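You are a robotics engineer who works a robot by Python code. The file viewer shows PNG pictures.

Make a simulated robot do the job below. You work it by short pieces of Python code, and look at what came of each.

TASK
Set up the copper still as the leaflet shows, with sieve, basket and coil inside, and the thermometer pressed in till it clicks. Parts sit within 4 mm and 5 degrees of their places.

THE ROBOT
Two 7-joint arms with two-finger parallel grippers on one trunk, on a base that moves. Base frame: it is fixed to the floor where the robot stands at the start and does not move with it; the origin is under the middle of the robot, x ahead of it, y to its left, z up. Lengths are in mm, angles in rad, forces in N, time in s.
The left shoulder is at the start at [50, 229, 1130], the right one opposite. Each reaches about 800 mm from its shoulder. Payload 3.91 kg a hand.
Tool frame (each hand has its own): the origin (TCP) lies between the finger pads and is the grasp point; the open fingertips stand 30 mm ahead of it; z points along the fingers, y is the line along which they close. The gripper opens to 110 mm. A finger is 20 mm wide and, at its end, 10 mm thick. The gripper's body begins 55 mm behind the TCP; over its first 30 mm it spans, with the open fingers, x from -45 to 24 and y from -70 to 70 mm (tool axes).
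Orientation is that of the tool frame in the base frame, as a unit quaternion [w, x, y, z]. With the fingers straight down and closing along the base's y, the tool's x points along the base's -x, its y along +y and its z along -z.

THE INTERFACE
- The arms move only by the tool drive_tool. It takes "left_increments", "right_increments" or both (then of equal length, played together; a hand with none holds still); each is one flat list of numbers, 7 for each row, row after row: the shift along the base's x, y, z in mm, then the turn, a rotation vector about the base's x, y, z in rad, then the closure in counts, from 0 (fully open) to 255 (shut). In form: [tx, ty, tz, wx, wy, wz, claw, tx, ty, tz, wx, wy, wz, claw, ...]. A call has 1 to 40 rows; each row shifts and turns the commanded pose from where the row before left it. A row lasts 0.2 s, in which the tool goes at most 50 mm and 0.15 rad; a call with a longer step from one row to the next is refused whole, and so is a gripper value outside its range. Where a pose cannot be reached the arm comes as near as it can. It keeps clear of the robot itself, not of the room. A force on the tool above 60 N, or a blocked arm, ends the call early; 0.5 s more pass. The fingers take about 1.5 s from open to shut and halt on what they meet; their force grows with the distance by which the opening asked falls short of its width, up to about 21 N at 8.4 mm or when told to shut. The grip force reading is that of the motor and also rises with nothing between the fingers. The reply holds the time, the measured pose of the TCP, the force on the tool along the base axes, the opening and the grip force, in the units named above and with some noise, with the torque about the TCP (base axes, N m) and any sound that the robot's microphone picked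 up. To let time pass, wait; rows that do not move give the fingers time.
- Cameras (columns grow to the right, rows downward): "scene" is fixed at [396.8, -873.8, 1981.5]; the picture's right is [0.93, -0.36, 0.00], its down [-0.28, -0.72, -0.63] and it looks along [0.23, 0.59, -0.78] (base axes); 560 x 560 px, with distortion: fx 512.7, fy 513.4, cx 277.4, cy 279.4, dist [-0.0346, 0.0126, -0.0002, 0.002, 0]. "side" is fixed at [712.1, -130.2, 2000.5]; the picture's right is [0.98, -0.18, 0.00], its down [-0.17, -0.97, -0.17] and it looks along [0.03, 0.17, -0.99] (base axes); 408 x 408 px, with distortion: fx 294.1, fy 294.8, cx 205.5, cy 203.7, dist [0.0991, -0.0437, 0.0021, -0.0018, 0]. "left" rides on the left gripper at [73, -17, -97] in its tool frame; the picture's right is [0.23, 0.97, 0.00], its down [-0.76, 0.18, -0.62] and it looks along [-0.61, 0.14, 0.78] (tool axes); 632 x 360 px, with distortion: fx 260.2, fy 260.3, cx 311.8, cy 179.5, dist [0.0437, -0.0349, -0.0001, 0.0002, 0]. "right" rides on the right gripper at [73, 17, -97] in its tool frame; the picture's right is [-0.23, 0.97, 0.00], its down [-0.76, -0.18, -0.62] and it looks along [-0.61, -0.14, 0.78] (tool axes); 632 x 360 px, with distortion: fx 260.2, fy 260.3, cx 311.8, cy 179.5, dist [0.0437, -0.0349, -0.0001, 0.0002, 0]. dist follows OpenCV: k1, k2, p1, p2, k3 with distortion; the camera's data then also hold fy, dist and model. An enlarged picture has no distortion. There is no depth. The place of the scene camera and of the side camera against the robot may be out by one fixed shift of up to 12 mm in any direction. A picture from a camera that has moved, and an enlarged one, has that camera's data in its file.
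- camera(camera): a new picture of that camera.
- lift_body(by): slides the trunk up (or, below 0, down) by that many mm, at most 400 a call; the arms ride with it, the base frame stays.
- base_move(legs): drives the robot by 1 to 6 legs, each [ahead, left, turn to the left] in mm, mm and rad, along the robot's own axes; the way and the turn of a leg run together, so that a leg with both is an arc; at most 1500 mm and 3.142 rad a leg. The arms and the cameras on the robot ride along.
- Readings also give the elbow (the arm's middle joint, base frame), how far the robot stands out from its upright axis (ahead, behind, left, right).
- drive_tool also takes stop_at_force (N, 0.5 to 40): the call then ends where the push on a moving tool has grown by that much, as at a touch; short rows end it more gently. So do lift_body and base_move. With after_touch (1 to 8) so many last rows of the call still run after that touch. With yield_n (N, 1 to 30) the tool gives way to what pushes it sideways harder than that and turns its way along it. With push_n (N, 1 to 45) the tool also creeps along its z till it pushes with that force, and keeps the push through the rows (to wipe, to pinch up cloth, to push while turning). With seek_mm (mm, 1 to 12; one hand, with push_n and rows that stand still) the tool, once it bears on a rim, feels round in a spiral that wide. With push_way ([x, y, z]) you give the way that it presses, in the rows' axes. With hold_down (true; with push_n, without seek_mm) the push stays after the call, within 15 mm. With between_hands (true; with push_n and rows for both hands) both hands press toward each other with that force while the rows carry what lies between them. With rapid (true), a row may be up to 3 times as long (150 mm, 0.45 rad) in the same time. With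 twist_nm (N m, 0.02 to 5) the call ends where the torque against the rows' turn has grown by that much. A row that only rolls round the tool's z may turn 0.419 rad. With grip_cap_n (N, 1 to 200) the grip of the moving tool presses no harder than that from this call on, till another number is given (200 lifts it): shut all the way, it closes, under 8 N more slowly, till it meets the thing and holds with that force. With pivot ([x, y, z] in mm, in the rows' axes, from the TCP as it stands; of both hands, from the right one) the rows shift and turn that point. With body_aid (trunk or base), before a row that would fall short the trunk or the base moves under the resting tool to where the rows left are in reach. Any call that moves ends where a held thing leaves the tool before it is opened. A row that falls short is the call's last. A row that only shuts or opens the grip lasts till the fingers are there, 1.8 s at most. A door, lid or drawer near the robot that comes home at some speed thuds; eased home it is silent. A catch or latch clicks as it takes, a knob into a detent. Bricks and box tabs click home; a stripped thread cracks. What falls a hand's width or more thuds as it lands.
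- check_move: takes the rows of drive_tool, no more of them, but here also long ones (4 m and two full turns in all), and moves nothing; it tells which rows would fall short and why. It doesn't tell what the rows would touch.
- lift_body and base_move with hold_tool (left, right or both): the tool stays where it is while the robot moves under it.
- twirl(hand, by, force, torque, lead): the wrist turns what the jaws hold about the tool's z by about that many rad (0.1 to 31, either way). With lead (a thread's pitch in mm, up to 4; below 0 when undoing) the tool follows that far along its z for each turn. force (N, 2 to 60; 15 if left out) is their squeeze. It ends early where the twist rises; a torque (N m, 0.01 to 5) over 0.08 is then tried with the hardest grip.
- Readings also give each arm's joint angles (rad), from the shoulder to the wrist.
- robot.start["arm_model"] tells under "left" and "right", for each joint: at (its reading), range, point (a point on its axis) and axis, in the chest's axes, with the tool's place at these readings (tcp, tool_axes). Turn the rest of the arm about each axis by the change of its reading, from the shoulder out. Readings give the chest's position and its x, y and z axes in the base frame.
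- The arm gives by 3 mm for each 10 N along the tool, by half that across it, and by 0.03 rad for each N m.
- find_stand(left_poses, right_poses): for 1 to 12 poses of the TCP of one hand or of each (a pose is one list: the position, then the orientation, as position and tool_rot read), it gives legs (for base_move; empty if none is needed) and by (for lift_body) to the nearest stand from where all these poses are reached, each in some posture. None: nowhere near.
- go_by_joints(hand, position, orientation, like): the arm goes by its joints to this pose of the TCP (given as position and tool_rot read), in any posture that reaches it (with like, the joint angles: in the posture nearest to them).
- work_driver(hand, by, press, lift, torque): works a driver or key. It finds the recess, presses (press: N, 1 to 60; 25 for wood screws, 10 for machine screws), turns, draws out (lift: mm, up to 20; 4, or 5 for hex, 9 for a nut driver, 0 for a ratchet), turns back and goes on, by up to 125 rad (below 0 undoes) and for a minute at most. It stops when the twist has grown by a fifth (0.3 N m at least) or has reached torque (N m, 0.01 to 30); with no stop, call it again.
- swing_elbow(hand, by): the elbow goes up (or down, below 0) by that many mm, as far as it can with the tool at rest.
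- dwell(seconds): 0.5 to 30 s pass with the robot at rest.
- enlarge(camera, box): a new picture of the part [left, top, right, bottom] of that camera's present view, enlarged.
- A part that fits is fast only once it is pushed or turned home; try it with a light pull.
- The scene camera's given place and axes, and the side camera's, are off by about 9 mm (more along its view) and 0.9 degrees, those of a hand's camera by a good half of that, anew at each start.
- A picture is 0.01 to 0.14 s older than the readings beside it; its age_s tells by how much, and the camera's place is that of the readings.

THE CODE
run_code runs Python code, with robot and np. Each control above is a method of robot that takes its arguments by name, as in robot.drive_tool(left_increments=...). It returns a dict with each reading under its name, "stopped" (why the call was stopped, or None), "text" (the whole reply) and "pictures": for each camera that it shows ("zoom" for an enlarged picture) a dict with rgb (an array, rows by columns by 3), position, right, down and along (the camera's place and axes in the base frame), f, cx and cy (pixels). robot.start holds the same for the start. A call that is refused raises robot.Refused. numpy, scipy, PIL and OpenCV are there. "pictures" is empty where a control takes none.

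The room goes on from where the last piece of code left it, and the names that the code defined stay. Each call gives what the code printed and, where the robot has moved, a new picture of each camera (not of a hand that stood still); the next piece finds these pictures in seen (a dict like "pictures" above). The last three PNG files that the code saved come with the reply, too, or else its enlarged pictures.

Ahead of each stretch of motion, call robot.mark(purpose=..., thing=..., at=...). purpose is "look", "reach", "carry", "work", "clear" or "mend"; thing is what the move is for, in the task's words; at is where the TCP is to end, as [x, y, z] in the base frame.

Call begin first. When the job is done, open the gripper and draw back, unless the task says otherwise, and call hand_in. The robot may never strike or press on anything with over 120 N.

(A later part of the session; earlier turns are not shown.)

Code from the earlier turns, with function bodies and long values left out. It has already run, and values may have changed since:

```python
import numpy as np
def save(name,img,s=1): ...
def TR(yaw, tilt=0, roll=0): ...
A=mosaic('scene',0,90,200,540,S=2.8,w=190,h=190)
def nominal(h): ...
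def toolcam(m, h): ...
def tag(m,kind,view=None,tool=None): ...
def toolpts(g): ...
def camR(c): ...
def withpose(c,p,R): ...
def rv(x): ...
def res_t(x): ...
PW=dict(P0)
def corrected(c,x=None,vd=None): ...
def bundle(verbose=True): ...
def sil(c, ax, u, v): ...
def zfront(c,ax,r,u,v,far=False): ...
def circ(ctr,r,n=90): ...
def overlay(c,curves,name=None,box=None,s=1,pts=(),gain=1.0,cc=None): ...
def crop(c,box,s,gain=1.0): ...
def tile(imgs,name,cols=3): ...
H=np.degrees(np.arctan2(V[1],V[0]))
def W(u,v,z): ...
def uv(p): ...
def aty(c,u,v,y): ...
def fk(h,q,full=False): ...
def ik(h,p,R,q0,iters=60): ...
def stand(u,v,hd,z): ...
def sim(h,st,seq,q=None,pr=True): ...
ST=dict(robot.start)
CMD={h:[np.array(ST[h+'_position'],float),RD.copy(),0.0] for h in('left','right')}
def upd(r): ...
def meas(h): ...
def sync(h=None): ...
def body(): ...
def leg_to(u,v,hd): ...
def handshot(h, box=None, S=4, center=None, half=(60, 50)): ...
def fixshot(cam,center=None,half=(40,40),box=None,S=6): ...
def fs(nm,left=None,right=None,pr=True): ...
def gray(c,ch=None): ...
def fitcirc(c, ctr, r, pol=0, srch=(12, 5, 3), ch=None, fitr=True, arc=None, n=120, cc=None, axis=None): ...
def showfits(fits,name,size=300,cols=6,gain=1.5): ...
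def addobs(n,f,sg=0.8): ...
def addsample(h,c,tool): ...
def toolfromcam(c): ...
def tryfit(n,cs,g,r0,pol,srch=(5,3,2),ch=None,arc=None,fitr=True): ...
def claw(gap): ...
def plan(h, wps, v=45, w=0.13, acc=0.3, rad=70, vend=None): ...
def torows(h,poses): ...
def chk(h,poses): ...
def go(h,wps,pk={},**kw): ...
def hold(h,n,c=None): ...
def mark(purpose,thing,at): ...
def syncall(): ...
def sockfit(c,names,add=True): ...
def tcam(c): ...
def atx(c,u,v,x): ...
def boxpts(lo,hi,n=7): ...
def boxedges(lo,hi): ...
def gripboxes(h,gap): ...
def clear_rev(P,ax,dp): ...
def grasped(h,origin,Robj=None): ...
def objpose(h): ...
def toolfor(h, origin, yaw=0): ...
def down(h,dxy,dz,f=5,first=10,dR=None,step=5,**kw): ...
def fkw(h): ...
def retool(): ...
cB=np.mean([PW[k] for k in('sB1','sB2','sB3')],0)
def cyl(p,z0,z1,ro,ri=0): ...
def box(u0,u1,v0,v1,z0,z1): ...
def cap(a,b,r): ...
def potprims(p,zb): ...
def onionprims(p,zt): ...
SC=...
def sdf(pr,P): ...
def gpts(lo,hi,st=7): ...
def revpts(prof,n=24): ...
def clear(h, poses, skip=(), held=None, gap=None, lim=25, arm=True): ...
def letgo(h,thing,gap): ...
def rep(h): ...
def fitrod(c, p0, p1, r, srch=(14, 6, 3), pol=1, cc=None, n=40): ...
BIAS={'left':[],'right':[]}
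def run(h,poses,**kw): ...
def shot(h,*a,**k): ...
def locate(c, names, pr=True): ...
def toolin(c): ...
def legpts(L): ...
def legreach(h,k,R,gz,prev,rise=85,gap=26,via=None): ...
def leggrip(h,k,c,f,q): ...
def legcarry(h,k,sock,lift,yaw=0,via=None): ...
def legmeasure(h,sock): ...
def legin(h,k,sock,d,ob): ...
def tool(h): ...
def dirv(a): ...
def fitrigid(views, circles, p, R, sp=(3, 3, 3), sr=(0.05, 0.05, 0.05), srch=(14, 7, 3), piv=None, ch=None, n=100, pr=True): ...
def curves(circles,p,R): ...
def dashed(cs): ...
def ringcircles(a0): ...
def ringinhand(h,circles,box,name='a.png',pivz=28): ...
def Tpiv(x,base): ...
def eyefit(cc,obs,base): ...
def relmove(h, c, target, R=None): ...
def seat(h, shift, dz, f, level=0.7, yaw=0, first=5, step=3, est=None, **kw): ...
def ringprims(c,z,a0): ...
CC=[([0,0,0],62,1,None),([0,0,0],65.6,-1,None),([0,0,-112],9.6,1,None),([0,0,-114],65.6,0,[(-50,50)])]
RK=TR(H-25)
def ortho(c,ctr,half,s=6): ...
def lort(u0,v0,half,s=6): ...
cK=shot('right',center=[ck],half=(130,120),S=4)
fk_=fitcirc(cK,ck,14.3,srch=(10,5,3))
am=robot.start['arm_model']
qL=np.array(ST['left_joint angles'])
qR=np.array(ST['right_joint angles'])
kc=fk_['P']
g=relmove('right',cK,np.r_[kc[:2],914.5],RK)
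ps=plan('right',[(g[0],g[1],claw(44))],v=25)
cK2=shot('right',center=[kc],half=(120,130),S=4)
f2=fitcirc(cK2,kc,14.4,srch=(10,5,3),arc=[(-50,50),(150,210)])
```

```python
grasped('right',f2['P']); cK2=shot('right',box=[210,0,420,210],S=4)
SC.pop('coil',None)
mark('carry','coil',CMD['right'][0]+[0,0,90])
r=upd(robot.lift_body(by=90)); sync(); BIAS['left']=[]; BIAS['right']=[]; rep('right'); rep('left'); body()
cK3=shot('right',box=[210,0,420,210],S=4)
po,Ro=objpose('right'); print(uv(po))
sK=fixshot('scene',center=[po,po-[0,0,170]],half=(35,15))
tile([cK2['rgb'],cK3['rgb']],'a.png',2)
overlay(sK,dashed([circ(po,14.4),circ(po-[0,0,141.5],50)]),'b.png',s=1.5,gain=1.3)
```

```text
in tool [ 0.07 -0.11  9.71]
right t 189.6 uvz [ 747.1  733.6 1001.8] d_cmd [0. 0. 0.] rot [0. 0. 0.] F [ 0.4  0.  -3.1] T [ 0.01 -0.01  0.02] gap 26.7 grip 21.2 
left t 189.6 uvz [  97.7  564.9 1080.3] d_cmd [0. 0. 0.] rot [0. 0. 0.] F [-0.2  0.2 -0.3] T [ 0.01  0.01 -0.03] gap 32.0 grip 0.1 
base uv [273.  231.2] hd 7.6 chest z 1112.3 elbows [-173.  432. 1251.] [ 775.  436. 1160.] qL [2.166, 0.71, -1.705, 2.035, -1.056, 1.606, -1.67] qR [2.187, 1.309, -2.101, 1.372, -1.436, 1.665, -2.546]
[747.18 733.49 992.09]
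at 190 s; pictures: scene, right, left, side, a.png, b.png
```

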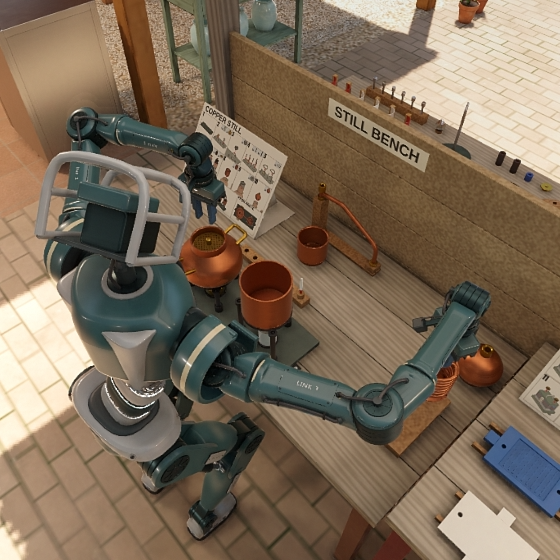

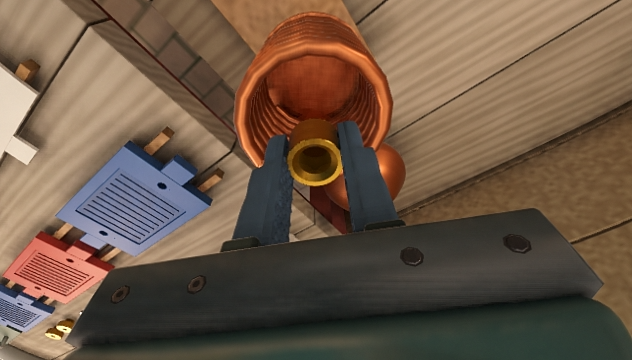

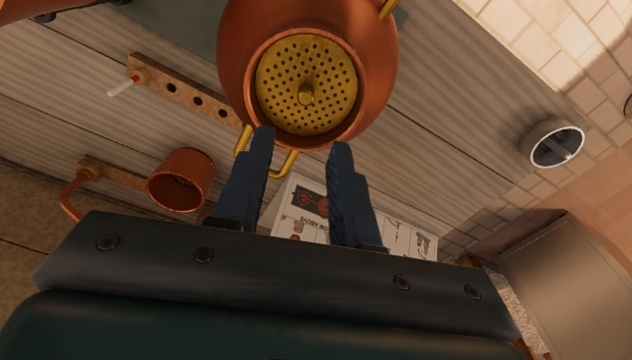

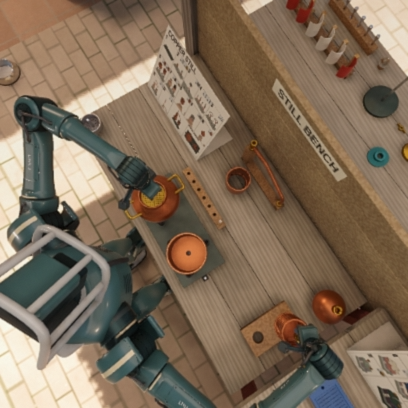

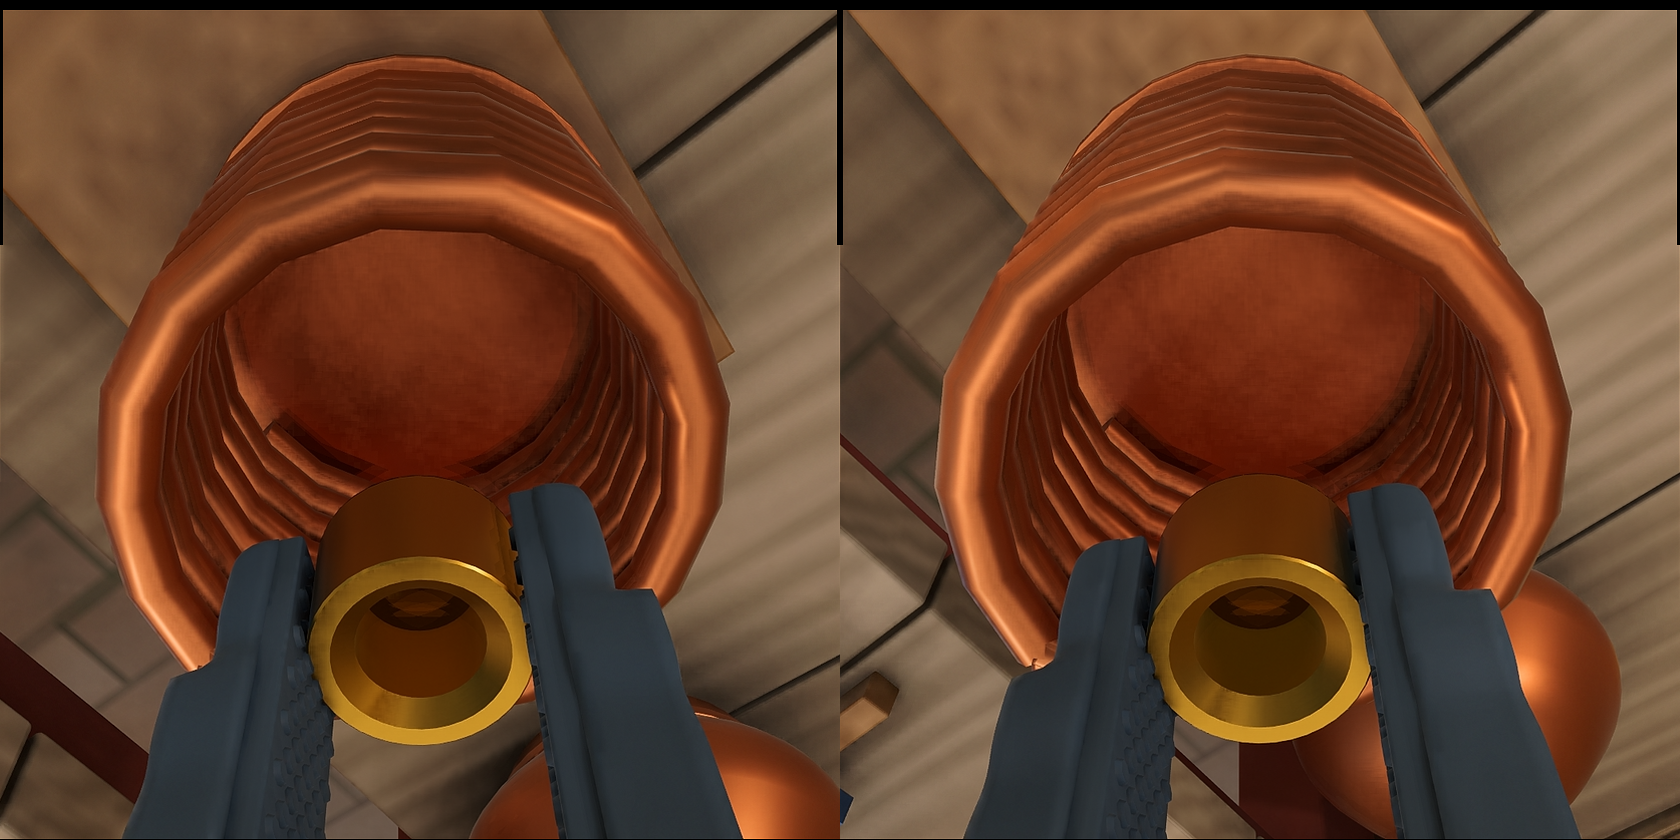

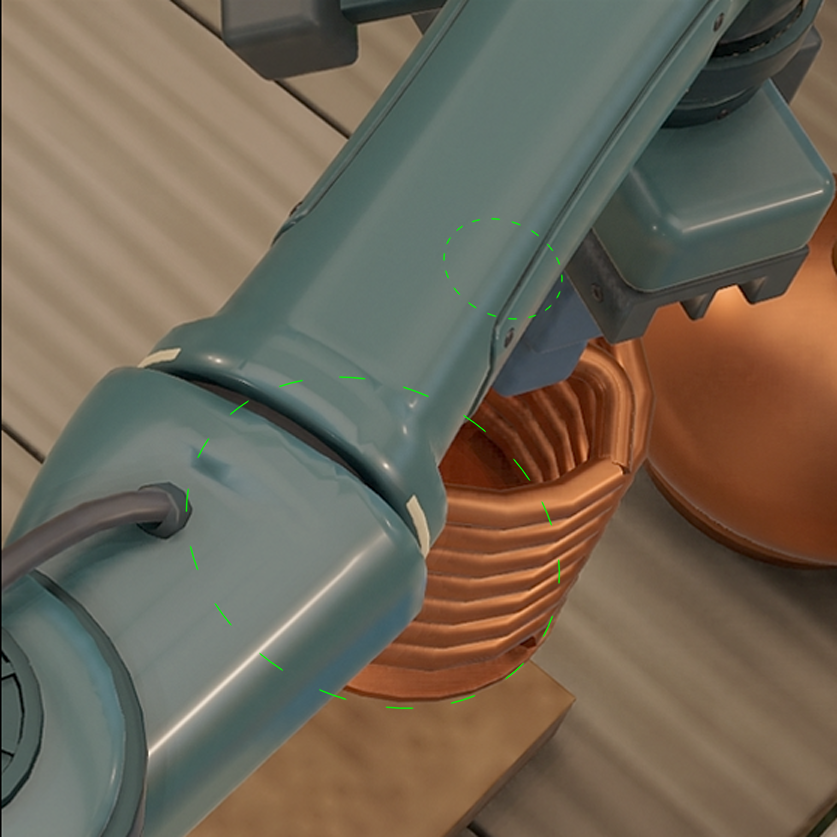

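```python
print(uv(cB), CC)
colpts=np.concatenate([circ([0,0,z],50,24) for z in (-25,-60,-100,-141.5)]+[circ([0,0,-165],7,8)])
p0=CMD['right'][0]
pt,Rt=toolfor('right',np.r_[cB[:2],1082],0)
ps=plan('right',[(W(600,660,1130),None,None,120),(np.r_[(pt+W(75,30,0))[:2],1228],Rt,None,30),(np.r_[pt[:2],1228],None,None,28),(pt,Rt,None)])
clear('right',ps,held=colpts,gap=27); print(chk('right',ps))
for x in ps: print(uv(x[0]).round())
```

```text
[337.46 562.74 777.97] [([0, 0, 0], 62, 1, None), ([0, 0, 0], 65.6, -1, None), ([0, 0, -112], 9.6, 1, None), ([0, 0, -114], 65.6, 0, [(-50, 50)])]
clear: held-cond 9.0@1.0
   rows 17 q end [ 2.41  0.61 -1.87  2.09 -0.88  1.45 -1.25] q7 -2.51 -1.25 elbow [ 634.  515. 1304.]
every row is in reach
[ 738.  729. 1010.]
[ 720.  720. 1026.]
[ 692.  706. 1050.]
[ 661.  691. 1076.]
[ 629.  676. 1102.]
[ 596.  661. 1126.]
[ 561.  647. 1148.]
[ 525.  633. 1169.]
[ 489.  620. 1188.]
[ 452.  607. 1207.]
[ 414.  593. 1224.]
[ 374.  578. 1228.]
[ 339.  564. 1213.]
[ 337.  563. 1170.]
[ 337.  563. 1131.]
[ 337.  563. 1105.]
[ 337.  563. 1092.]
at 190 s; pictures: scene, side
```

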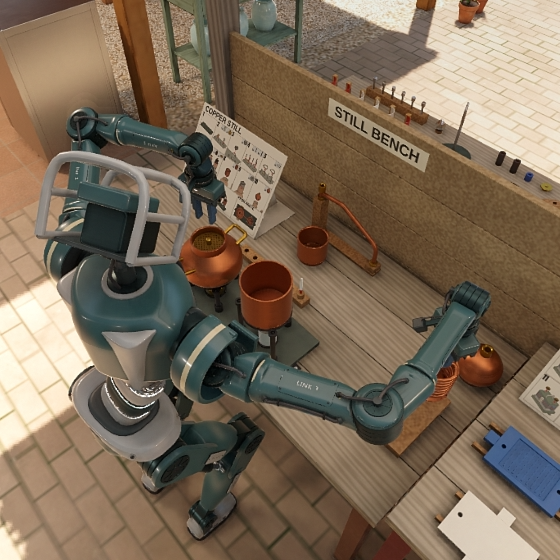

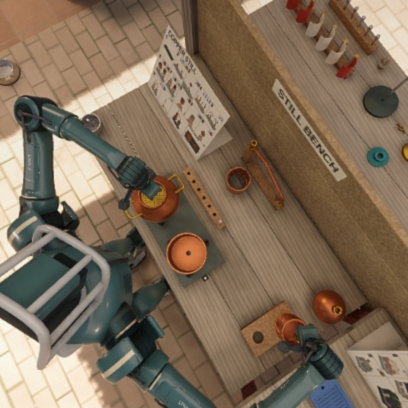

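```python
pt,Rt=toolfor('right',np.r_[cB[:2],1185],0)
ps=plan('right',[(W(600,660,1125),None,None,120),(np.r_[(pt+W(70,28,0))[:2],1222],Rt,None,30),(np.r_[pt[:2],1222],None,None,22),(pt,Rt,None)])
clear('right',ps,held=colpts,gap=27)
mark('carry','coil',toolfor('right',np.r_[cB[:2],1049],0)[0])
r=run('right',ps)
po,Ro=objpose('right'); print(uv(po),Ro[:,2])
canp=np.r_[cB[:2],1019.5]
cK4=shot('right',box=[210,0,420,210],S=4)
sK=fixshot('scene',center=[po,po-[0,0,200]],half=(35,15))
cv_=dashed([po+circ([0,0,0],14.4)@Ro.T,po+circ([0,0,-141.5],50)@Ro.T,circ(canp,62),circ(canp,65.6)])
overlay(cK4,cv_,'a.png',s=1.5,gain=1.3)
overlay(sK,cv_+dashed([po+circ([0,0,-160],6)@Ro.T]),'b.png',s=1.5,gain=1.3)
```

```text
clear: held-cond 23.5@0.81
   rows 15 q end [ 2.52  0.57 -1.77  1.84 -0.72  1.7  -1.34] q7 -2.51 -1.34 elbow [ 625.  492. 1331.]
right t 192.9 uvz [ 336.6  562.9 1196.1] d_cmd [-0.8  0.   1.4] rot [ 0.01 -0.06 -0.07] F [ 1.  -0.4 -4.4] T [-0.    0.02  0.01] gap 26.7 grip 21.0 
[ 336.64  562.77 1186.39] [-0.  0.  1.]
at 193 s; pictures: scene, right, side, a.png, b.png
```

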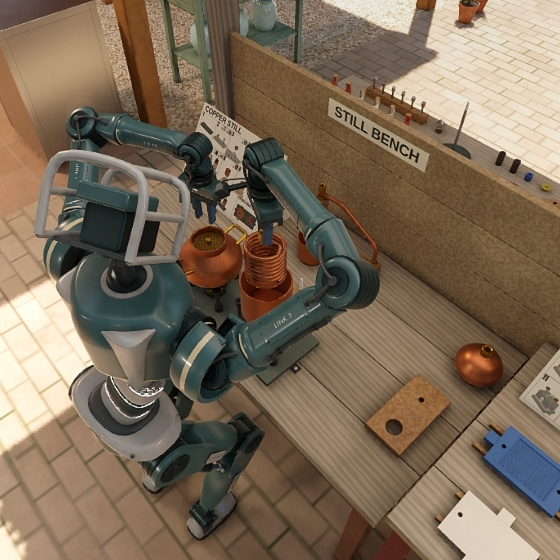

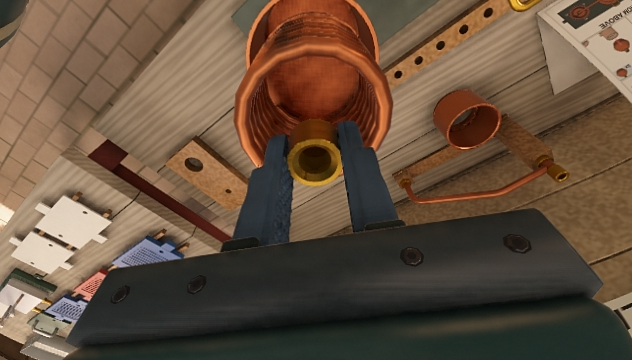

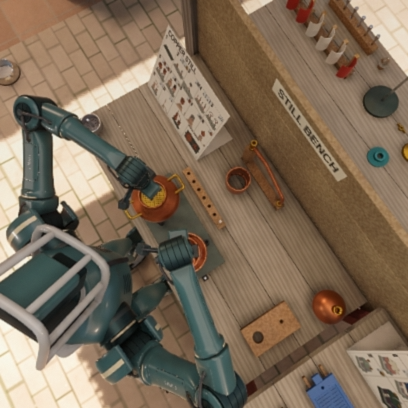

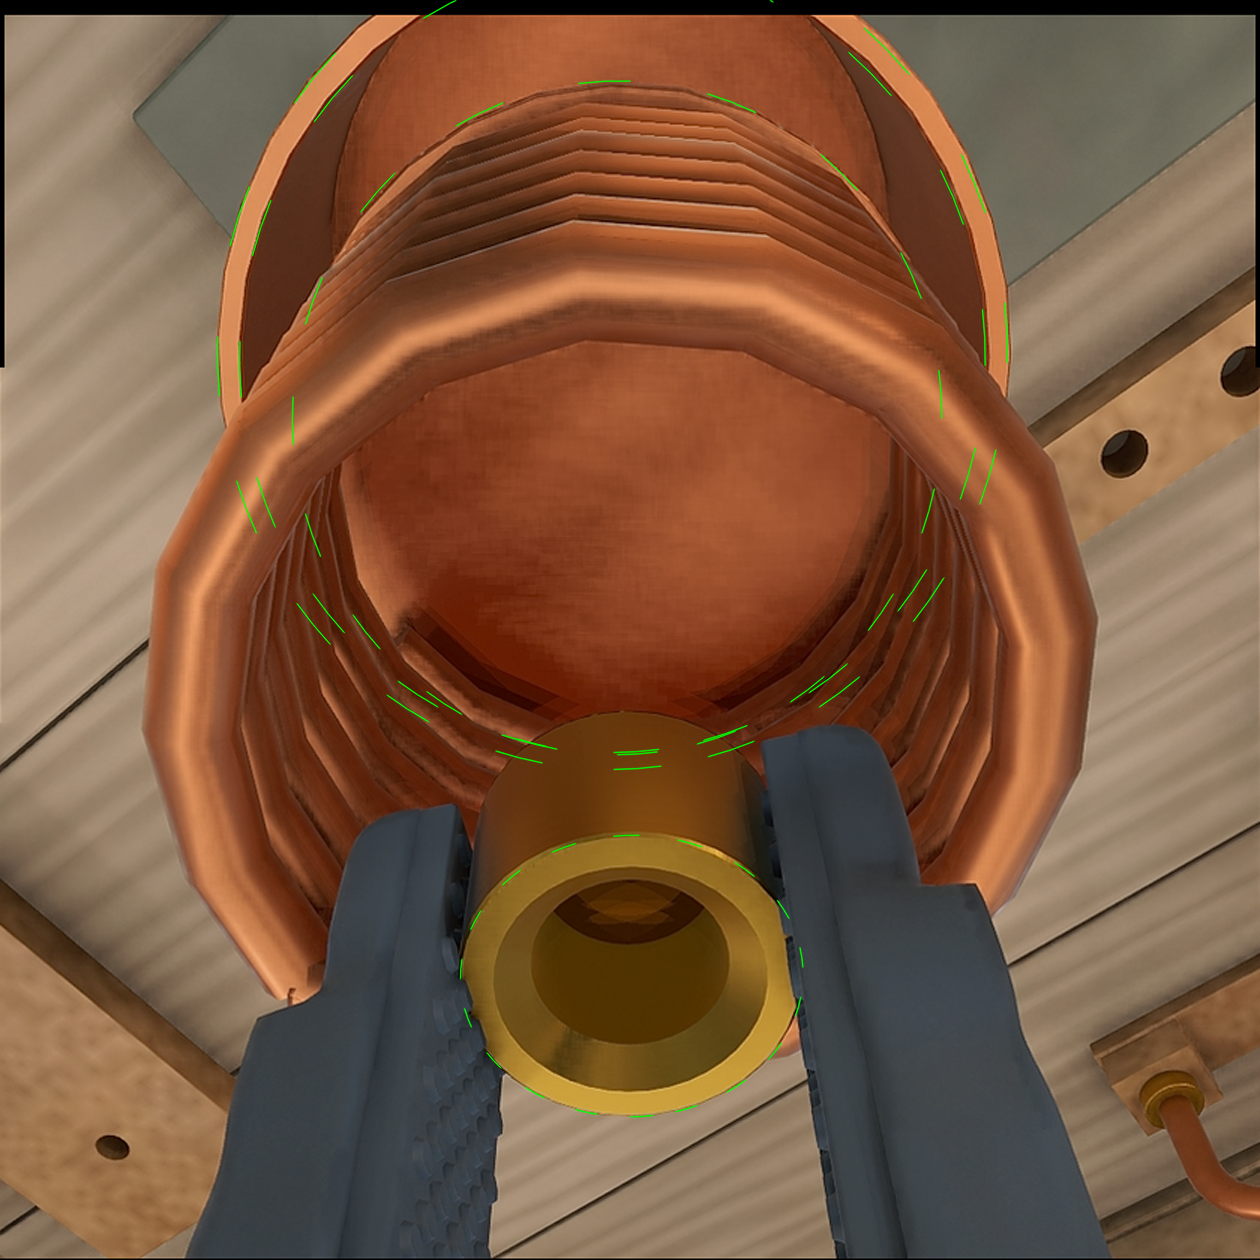

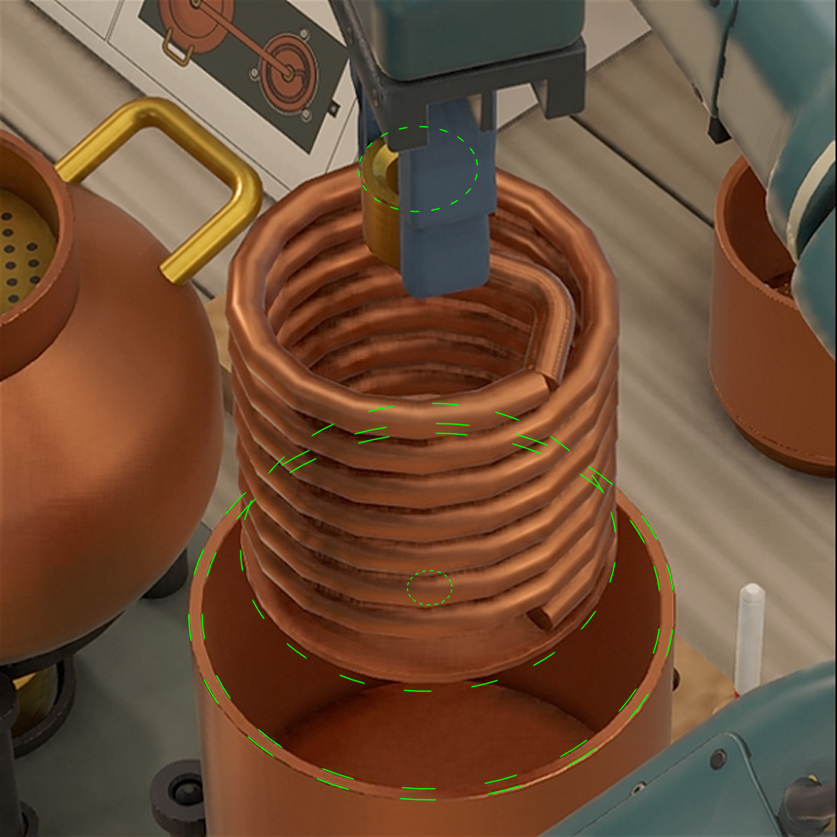

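```python
p0,R0,_=CMD['right']
ps=plan('right',[(p0+W(0.8,0,-108),None,None)],v=35)
r=run('right',ps)
po,Ro=objpose('right'); print(uv(po),uv(Ro[:,2]), 'tip',uv(po+Ro@[0,0,-160]))
cK5=shot('right',box=[190,0,440,230],S=4)
cv_=dashed([po+circ([0,0,0],14.4)@Ro.T,po+circ([0,0,-138.5],50)@Ro.T,circ(canp,62),circ(canp,65.6)])
overlay(cK5,cv_,'a.png',s=1.3,gain=1.3)
f=fitcirc(cK5,canp,65.6,pol=0,srch=(8,4,2),arc=[(-110,110)]); print(uv(f['P']),f['r'],f['inl'])
f=fitcirc(cK5,canp,62,pol=1,srch=(8,4,2),arc=[(-110,110)]); print(uv(f['P']),f['r'],f['inl'])
```

```text
right t 194.6 uvz [ 338.8  562.2 1088.4] d_cmd [ 0.6 -0.6  1.7] rot [ 0.06  0.05 -0.07] F [-0.3  0.6 -3.9] T [-0.03 -0.02 -0.03] gap 26.7 grip 21.4 
[ 338.63  562.23 1078.65] [ 0. -0.  1.] tip [338.54 562.37 918.65]
[ 336.94  562.4  1019.5 ] 65.49815117533676 0.7123287671232876
[ 336.95  562.39 1019.5 ] 62.27679521623609 0.958904109589041
at 195 s; pictures: scene, right, side, a.png
```

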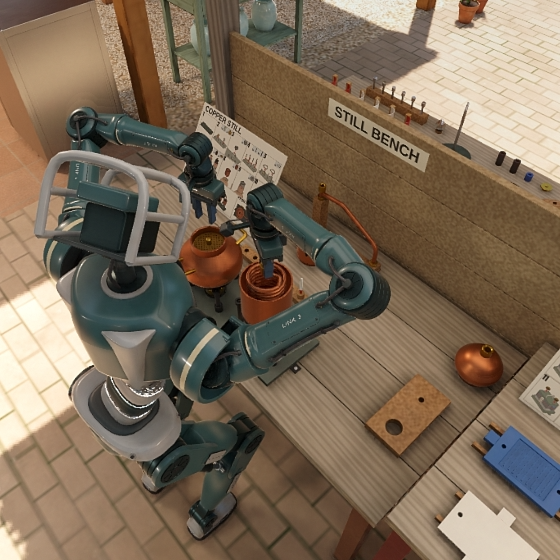

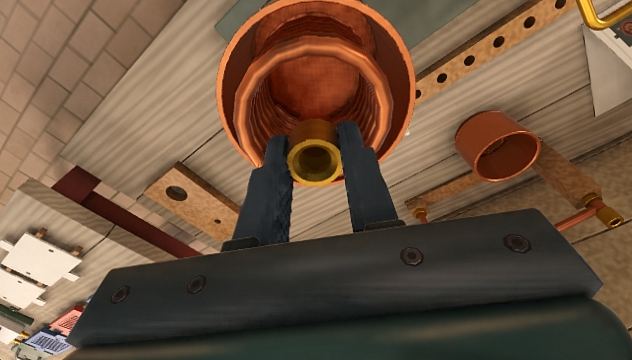

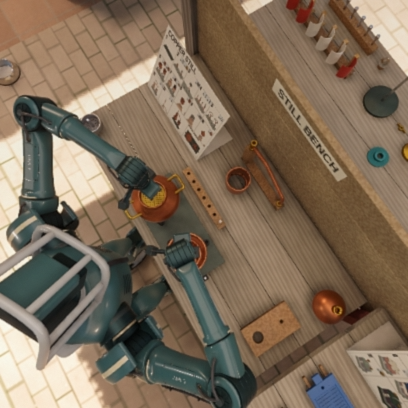

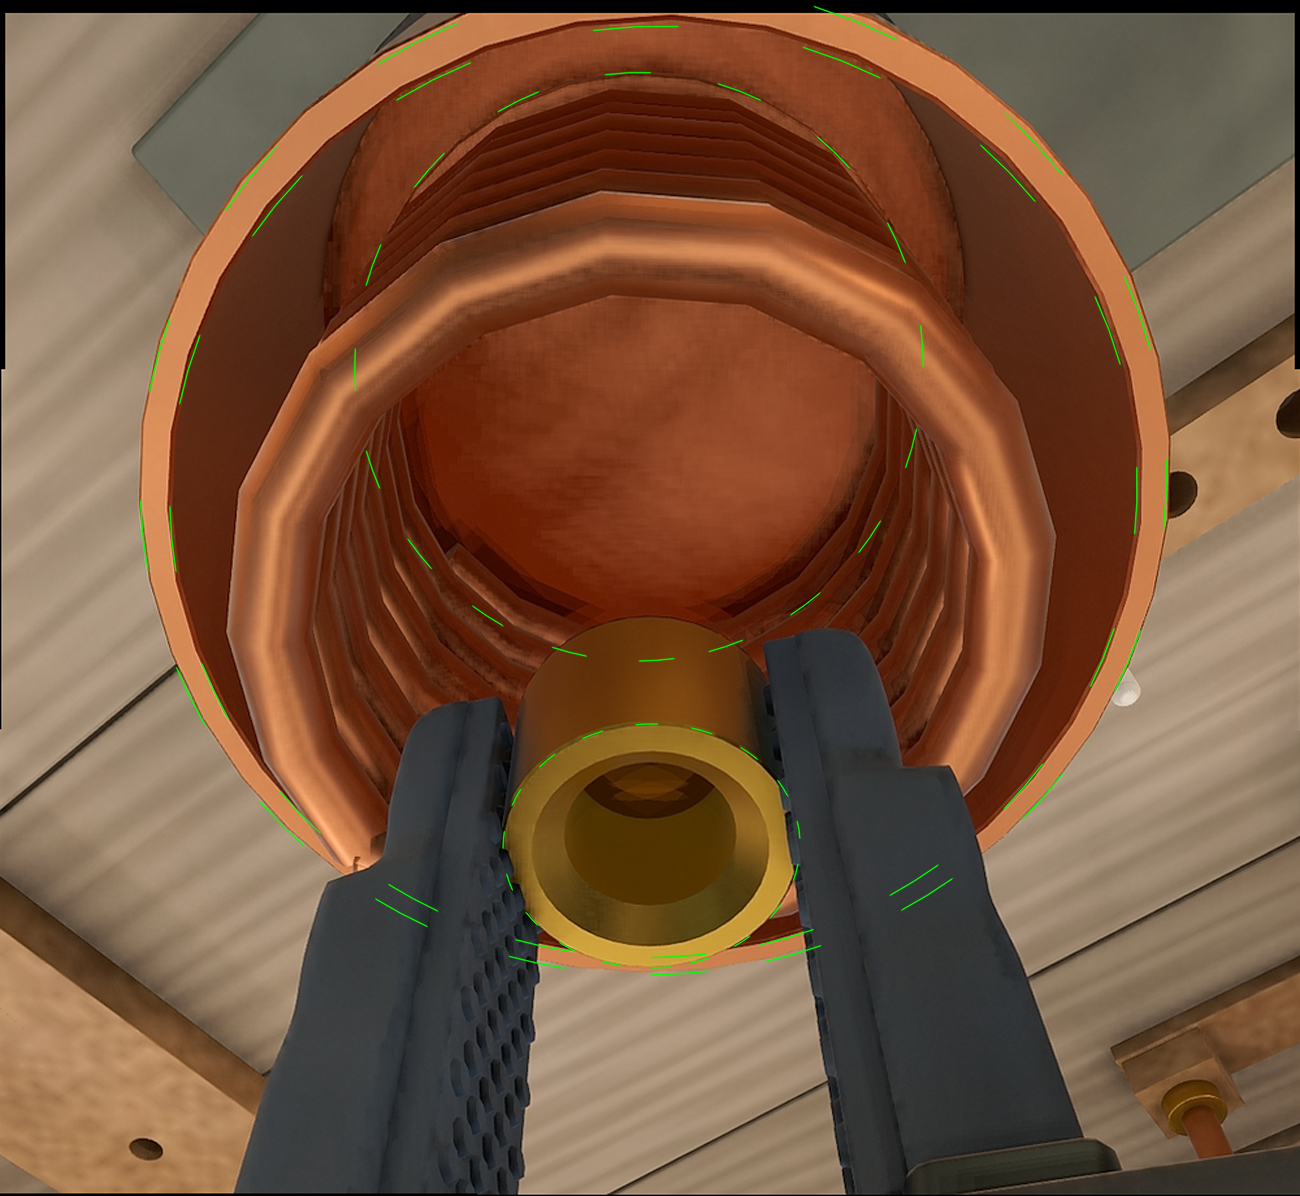

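```python
cP1=shot('right',box=[390,90,632,245],S=5)
r=seat('right',W(-1.4,0.1,0),40,f=5,step=4,first=5,level=0)
po,Ro=objpose('right'); print(uv(po),uv(Ro[:,2]))
save('a.png',cP1['rgb'])
```

```text
right t 197.1 uvz [ 337.1  562.8 1056.9] d_cmd [ 0.3 -0.2 10.2] rot [ 0.01 -0.06 -0.07] F [ 0.3  0.1 -3.2] T [-0.04 -0.04 -0.02] gap 26.7 grip 21.2 STOP
    stopped in row 10 (right hand): the force on the tool changed by as much as was asked
[ 337.07  562.65 1047.5 ] [-0. -0.  1.]
at 197 s; pictures: scene, right, side, a.png
```

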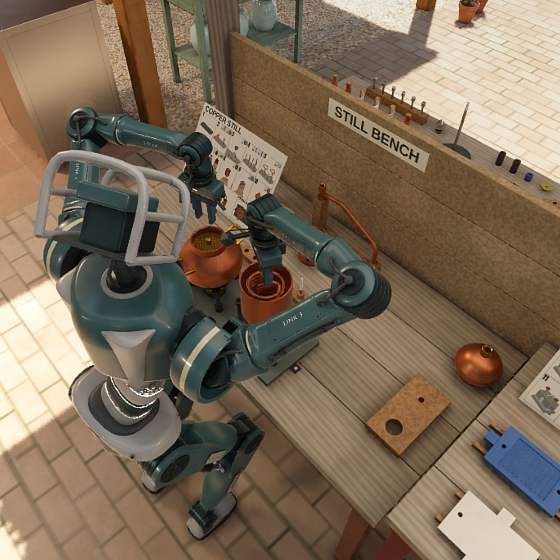

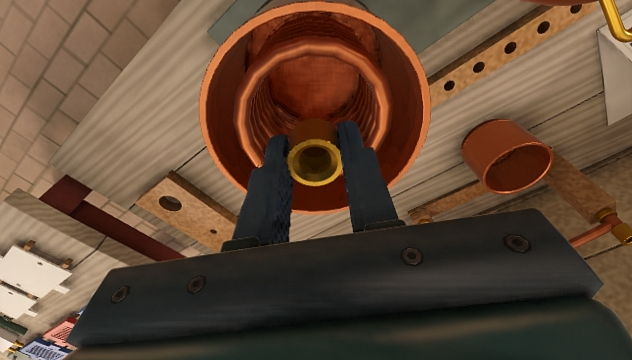

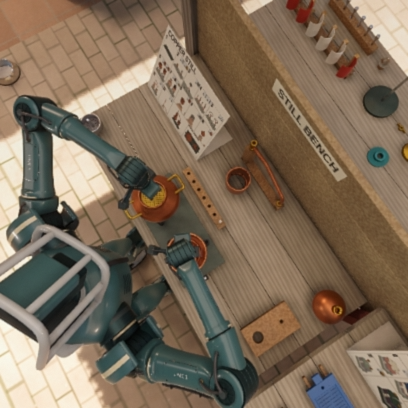

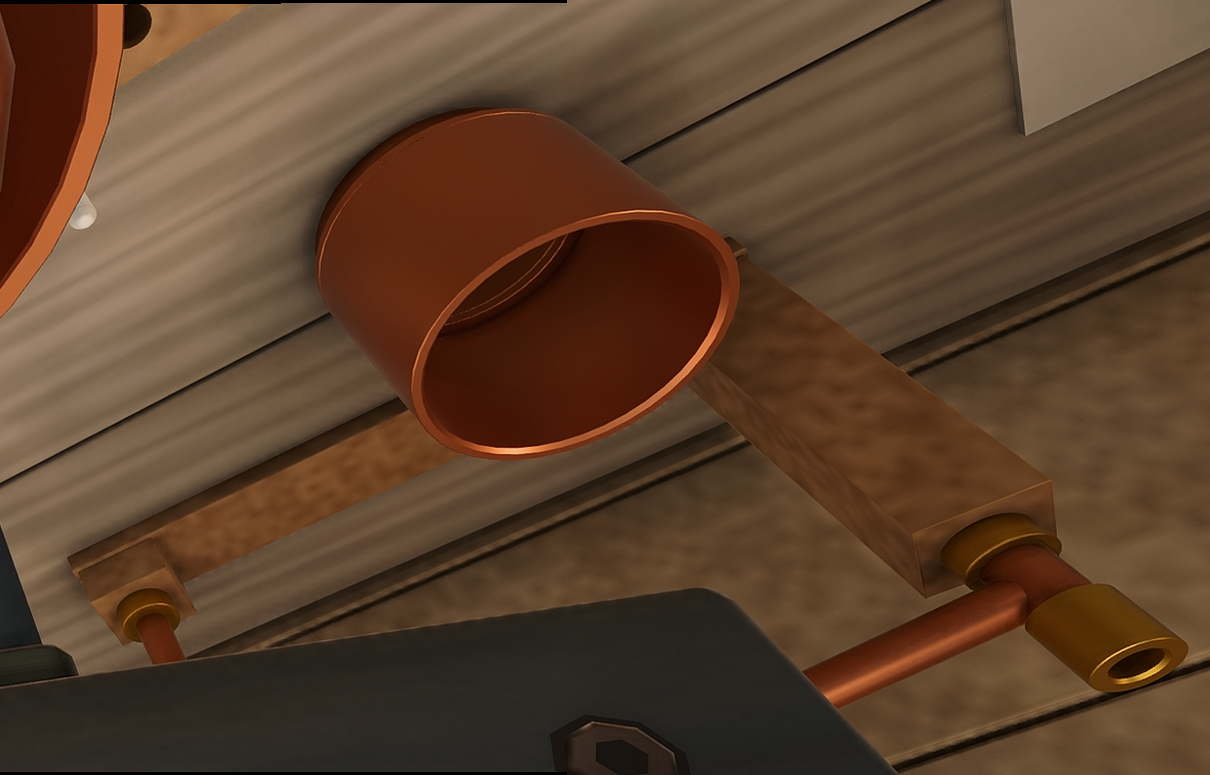

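```python
r=letgo('right','coil',50)
coilp=W(337.1,562.65,1047.5)
SC['coil']=[cyl(coilp,908,1024,50),cyl(coilp,1024,1047.5,14.4)]
cK6=shot('right',box=[190,0,440,230],S=4)
f=fitcirc(cK6,coilp,14.4,srch=(8,4,2)); print('collar',uv(f['P']),f['r'],f['inl'])
f=fitcirc(cK6,canp,62.2,pol=1,srch=(8,4,2),arc=[(-110,110)]); print('can',uv(f['P']),f['r'],f['inl'])
on=PW['onion2']; print(uv(on))
RO=TR(H-30,30)
def tipgrasp(axis,zmid,zF,R):
    # TCP so that the finger's middle line crosses the upright axis at zmid and the tips end at height zF
    a=R[:,2]; F=np.r_[axis[:2],zmid]+a*(zF-zmid)/a[2]; return F-30*a
gO=tipgrasp(on,852,846.5,RO); preO=gO-RO[:,2]*55
p0=CMD['right'][0]
psO=plan('right',[(p0+[0,0,50],CMD['right'][1],None,40),(preO-RO[:,2]*70,RO,None,50),(preO,RO,claw(50))])
clear('right',psO+[(gO,RO,claw(44))]); print(chk('right',psO+[(gO,RO,claw(44))]))
sO=fixshot('scene',center=[on,on-[0,0,120]],half=(35,20))
overlay(sO,dashed([circ(on,14.3),circ(on-[0,0,22],14.3)]),'b.png',s=1.3,gain=1.3)
```

```text
right t 197.8 uvz [ 337.1  562.8 1056.9] d_cmd [ 0.3 -0.2  0. ] rot [ 0.01 -0.06 -0.07] F [0.2 0.3 0.5] T [-0.03 -0.01 -0.02] gap 49.7 grip 0.0 
collar [ 336.95  562.83 1047.5 ] 14.228473636337794 0.9416666666666667
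can [ 337.03  562.82 1019.5 ] 62.03306789842593 0.7945205479452054
[790.34 917.74 863.03]
clear: fing-onion 0.5@1.0, fing-coil 10.7@0.02
   rows 18 q end [ 1.69  0.93 -2.18  0.85 -1.49  0.8  -2.49] q7 -2.49 -1.22 elbow [ 705.  540. 1126.]
every row is in reach
at 198 s; pictures: scene, right, side, b.png
```

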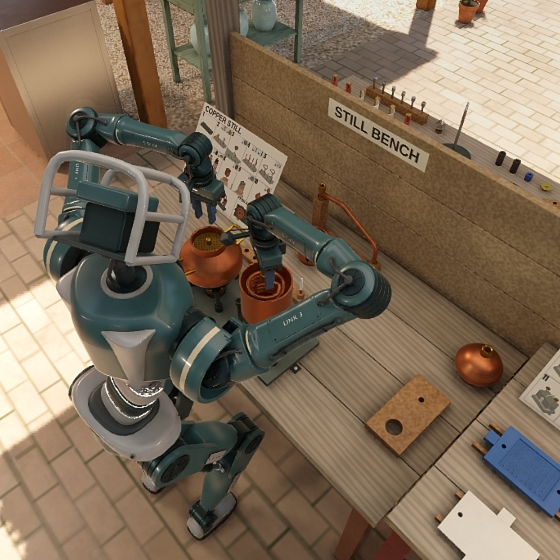

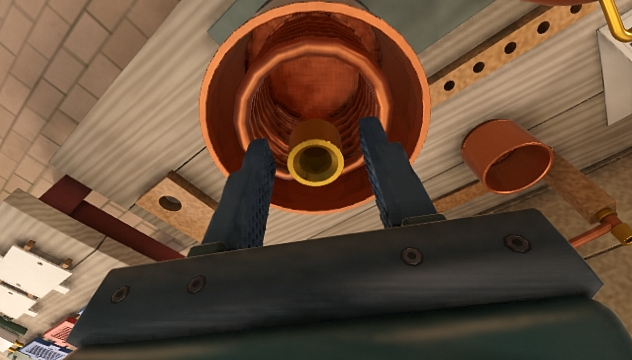

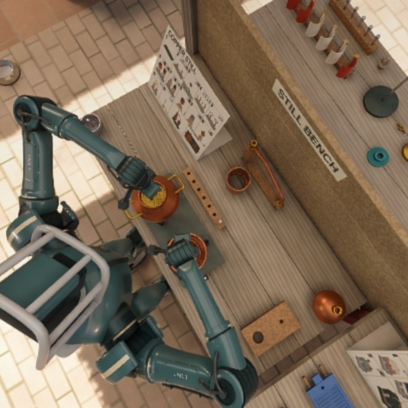

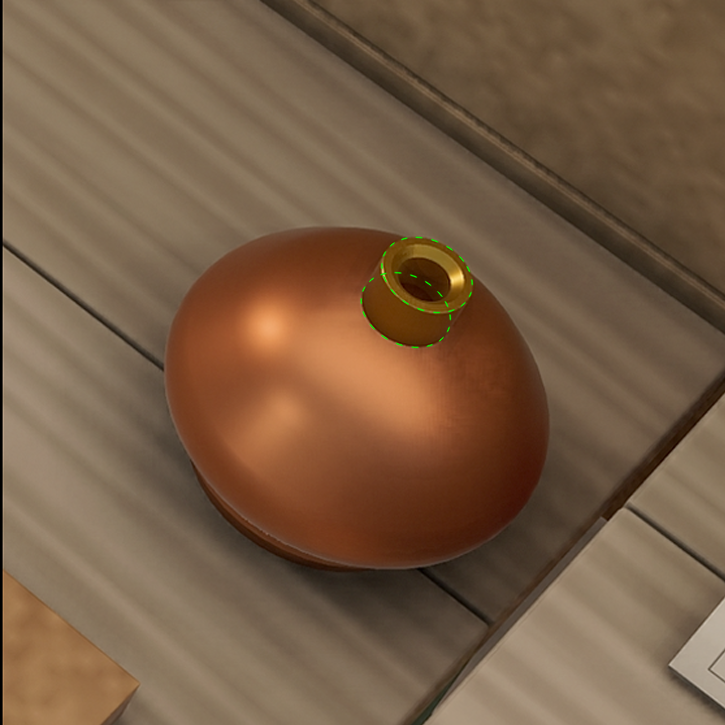

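```python
mark('reach','onion head',gO)
r=run('right',psO)
co=PW['col']; print(uv(co))
RC=TR(H-3,26)
gC=np.r_[co[:2],806.0]; preC=gC+[0,0,62]-dirv(H-3)*12
p0=CMD['left'][0]
psC=plan('left',[(preC+[0,0,75]-dirv(H-3)*45,RC,0,60),(preC,RC,0)])
clear('left',psC+[(gC,RC,0)]); print(chk('left',psC+[(gC+[0,0,30],RC,0),(gC,RC,0)]))
sC=fixshot('scene',center=[co,co-[0,0,85]],half=(35,20))
overlay(sC,dashed([circ(co,49.5),circ(co,45),circ(np.r_[co[:2],739],43),circ(np.r_[co[:2],754],49.5)]),'b.png',s=1.5,gain=1.3)
```

```text
right t 201.7 uvz [772.2 881.5 920.9] d_cmd [ 1.5 -2.2  0.8] rot [ 0.04 -0.16  0.09] F [-0.5 -1.3  0.1] T [ 0.03 -0.04  0.  ] gap 49.7 grip 0.1 
[185.36 888.42 826.46]
clear: fore-pot -14.0@1.0, fing-col -2.0@0.88, fing-pot 11.0@0.29, body-col 20.1@1.0, upper-pot 27.4@1.0
   rows 13 q end [ 1.44 -0.05 -1.91  0.69 -1.7   0.89 -2.44] q7 -2.44 -1.69 elbow [  34.  559. 1066.]
every row is in reach
at 202 s; pictures: scene, right, side, b.png
```

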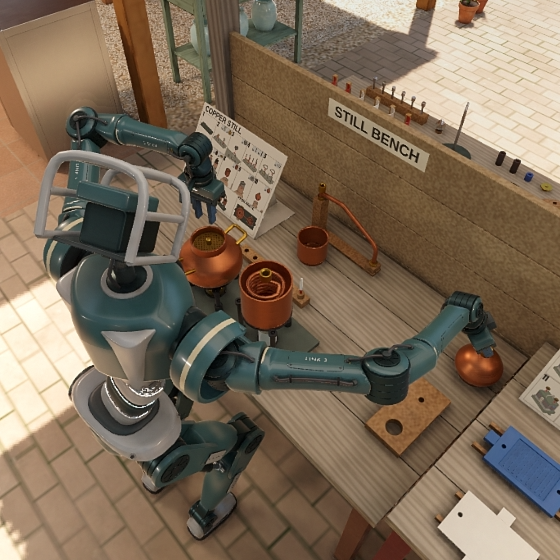

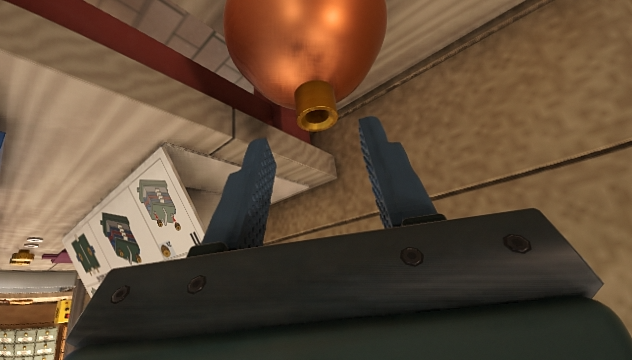

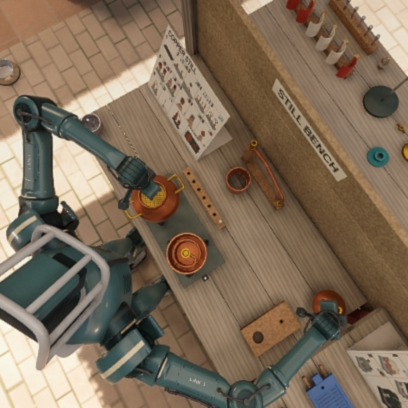

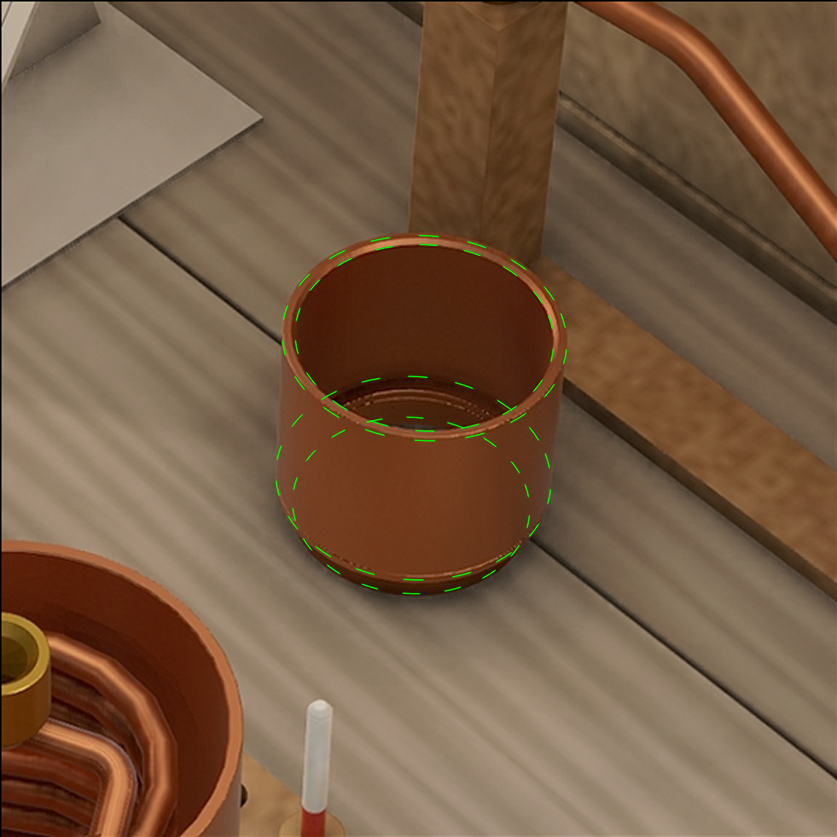

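```python
sH=fixshot('scene',center=[W(97,680,960),W(97,440,960)],half=(25,40))
tH=fixshot('side',center=[W(97,680,960),W(97,440,960)],half=(20,20))
def handle(z0,z1,v0,v1,w,s=1): return np.array([W(97.2-w,562.8+s*v0,z0),W(97.2-w,562.8+s*v1,z1),W(97.2+w,562.8+s*v1,z1),W(97.2+w,562.8+s*v0,z0)])
hc=[handle(925,955,75,114,28),handle(925,955,75,114,28,-1)]
i1=overlay(sH,hc,None,s=1.5,gain=1.3); i2=overlay(tH,hc,None,s=1.5,gain=1.3); tile([i1,i2],'a.png',2)
def armpts(h):
    cp=np.array(ST['chest position']); Rc=np.array(ST['chest axes']).T
    return fk(h,np.array(ST[h+'_joint angles']),True)[2]@Rc.T+cp
A=armpts('right'); print(uv(A).round())
sA=fixshot('scene',center=[A[3],A[5],A[1]],half=(30,40),S=4)
def tube(c,a,b,r):
    o=np.array(corrected(c)['position']); n=np.cross(b-a,(a+b)/2-o); n/=np.linalg.norm(n); return [np.array([a+n*r,b+n*r]),np.array([a-n*r,b-n*r]),np.array([a,b])]
overlay(sA,tube(sA,A[3],A[5],40)+tube(sA,A[1],A[3],55),'b.png',s=1.3,gain=1.2)
```

```text
Traceback (most recent call last):
  File "code95", line 9, in <module>
    A=armpts('right'); print(uv(A).round())
                             ~~^^^
  File "code12", line 5, in uv
    def uv(p): return np.array([np.dot(p,U),np.dot(p,V),p[2]])
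                      ~~~~~~~~^^^^^^^^^^^^^^^^^^^^^^^^^^^^^^^^
ValueError: setting an array element with a sequence. The requested array has an inhomogeneous shape after 1 dimensions. The detected shape was (3,) + inhomogeneous part.
at 202 s; pictures: none, as the robot has not moved
```

```python
print([uv(x).round() for x in A])
sA=fixshot('scene',center=[A[3],A[5],A[1]],half=(30,40),S=4)
def tube(c,a,b,r):
    o=np.array(corrected(c)['position']); n=np.cross(b-a,(a+b)/2-o); n/=np.linalg.norm(n); return [np.array([a+n*r,b+n*r]),np.array([a-n*r,b-n*r]),np.array([a,b])]
overlay(sA,tube(sA,A[3],A[5],40)+tube(sA,A[1],A[3],55),'b.png',s=1.3,gain=1.2)
tile([i1,i2],'a.png',2)
```

```text
[array([ 430.,  304., 1114.]), array([ 494.,  312., 1114.]), array([ 569.,  366., 1127.]), array([ 734.,  507., 1149.]), array([ 744.,  603., 1132.]), array([ 724.,  801., 1085.]), array([ 738.,  825., 1037.])]
at 202 s; pictures: b.png
```

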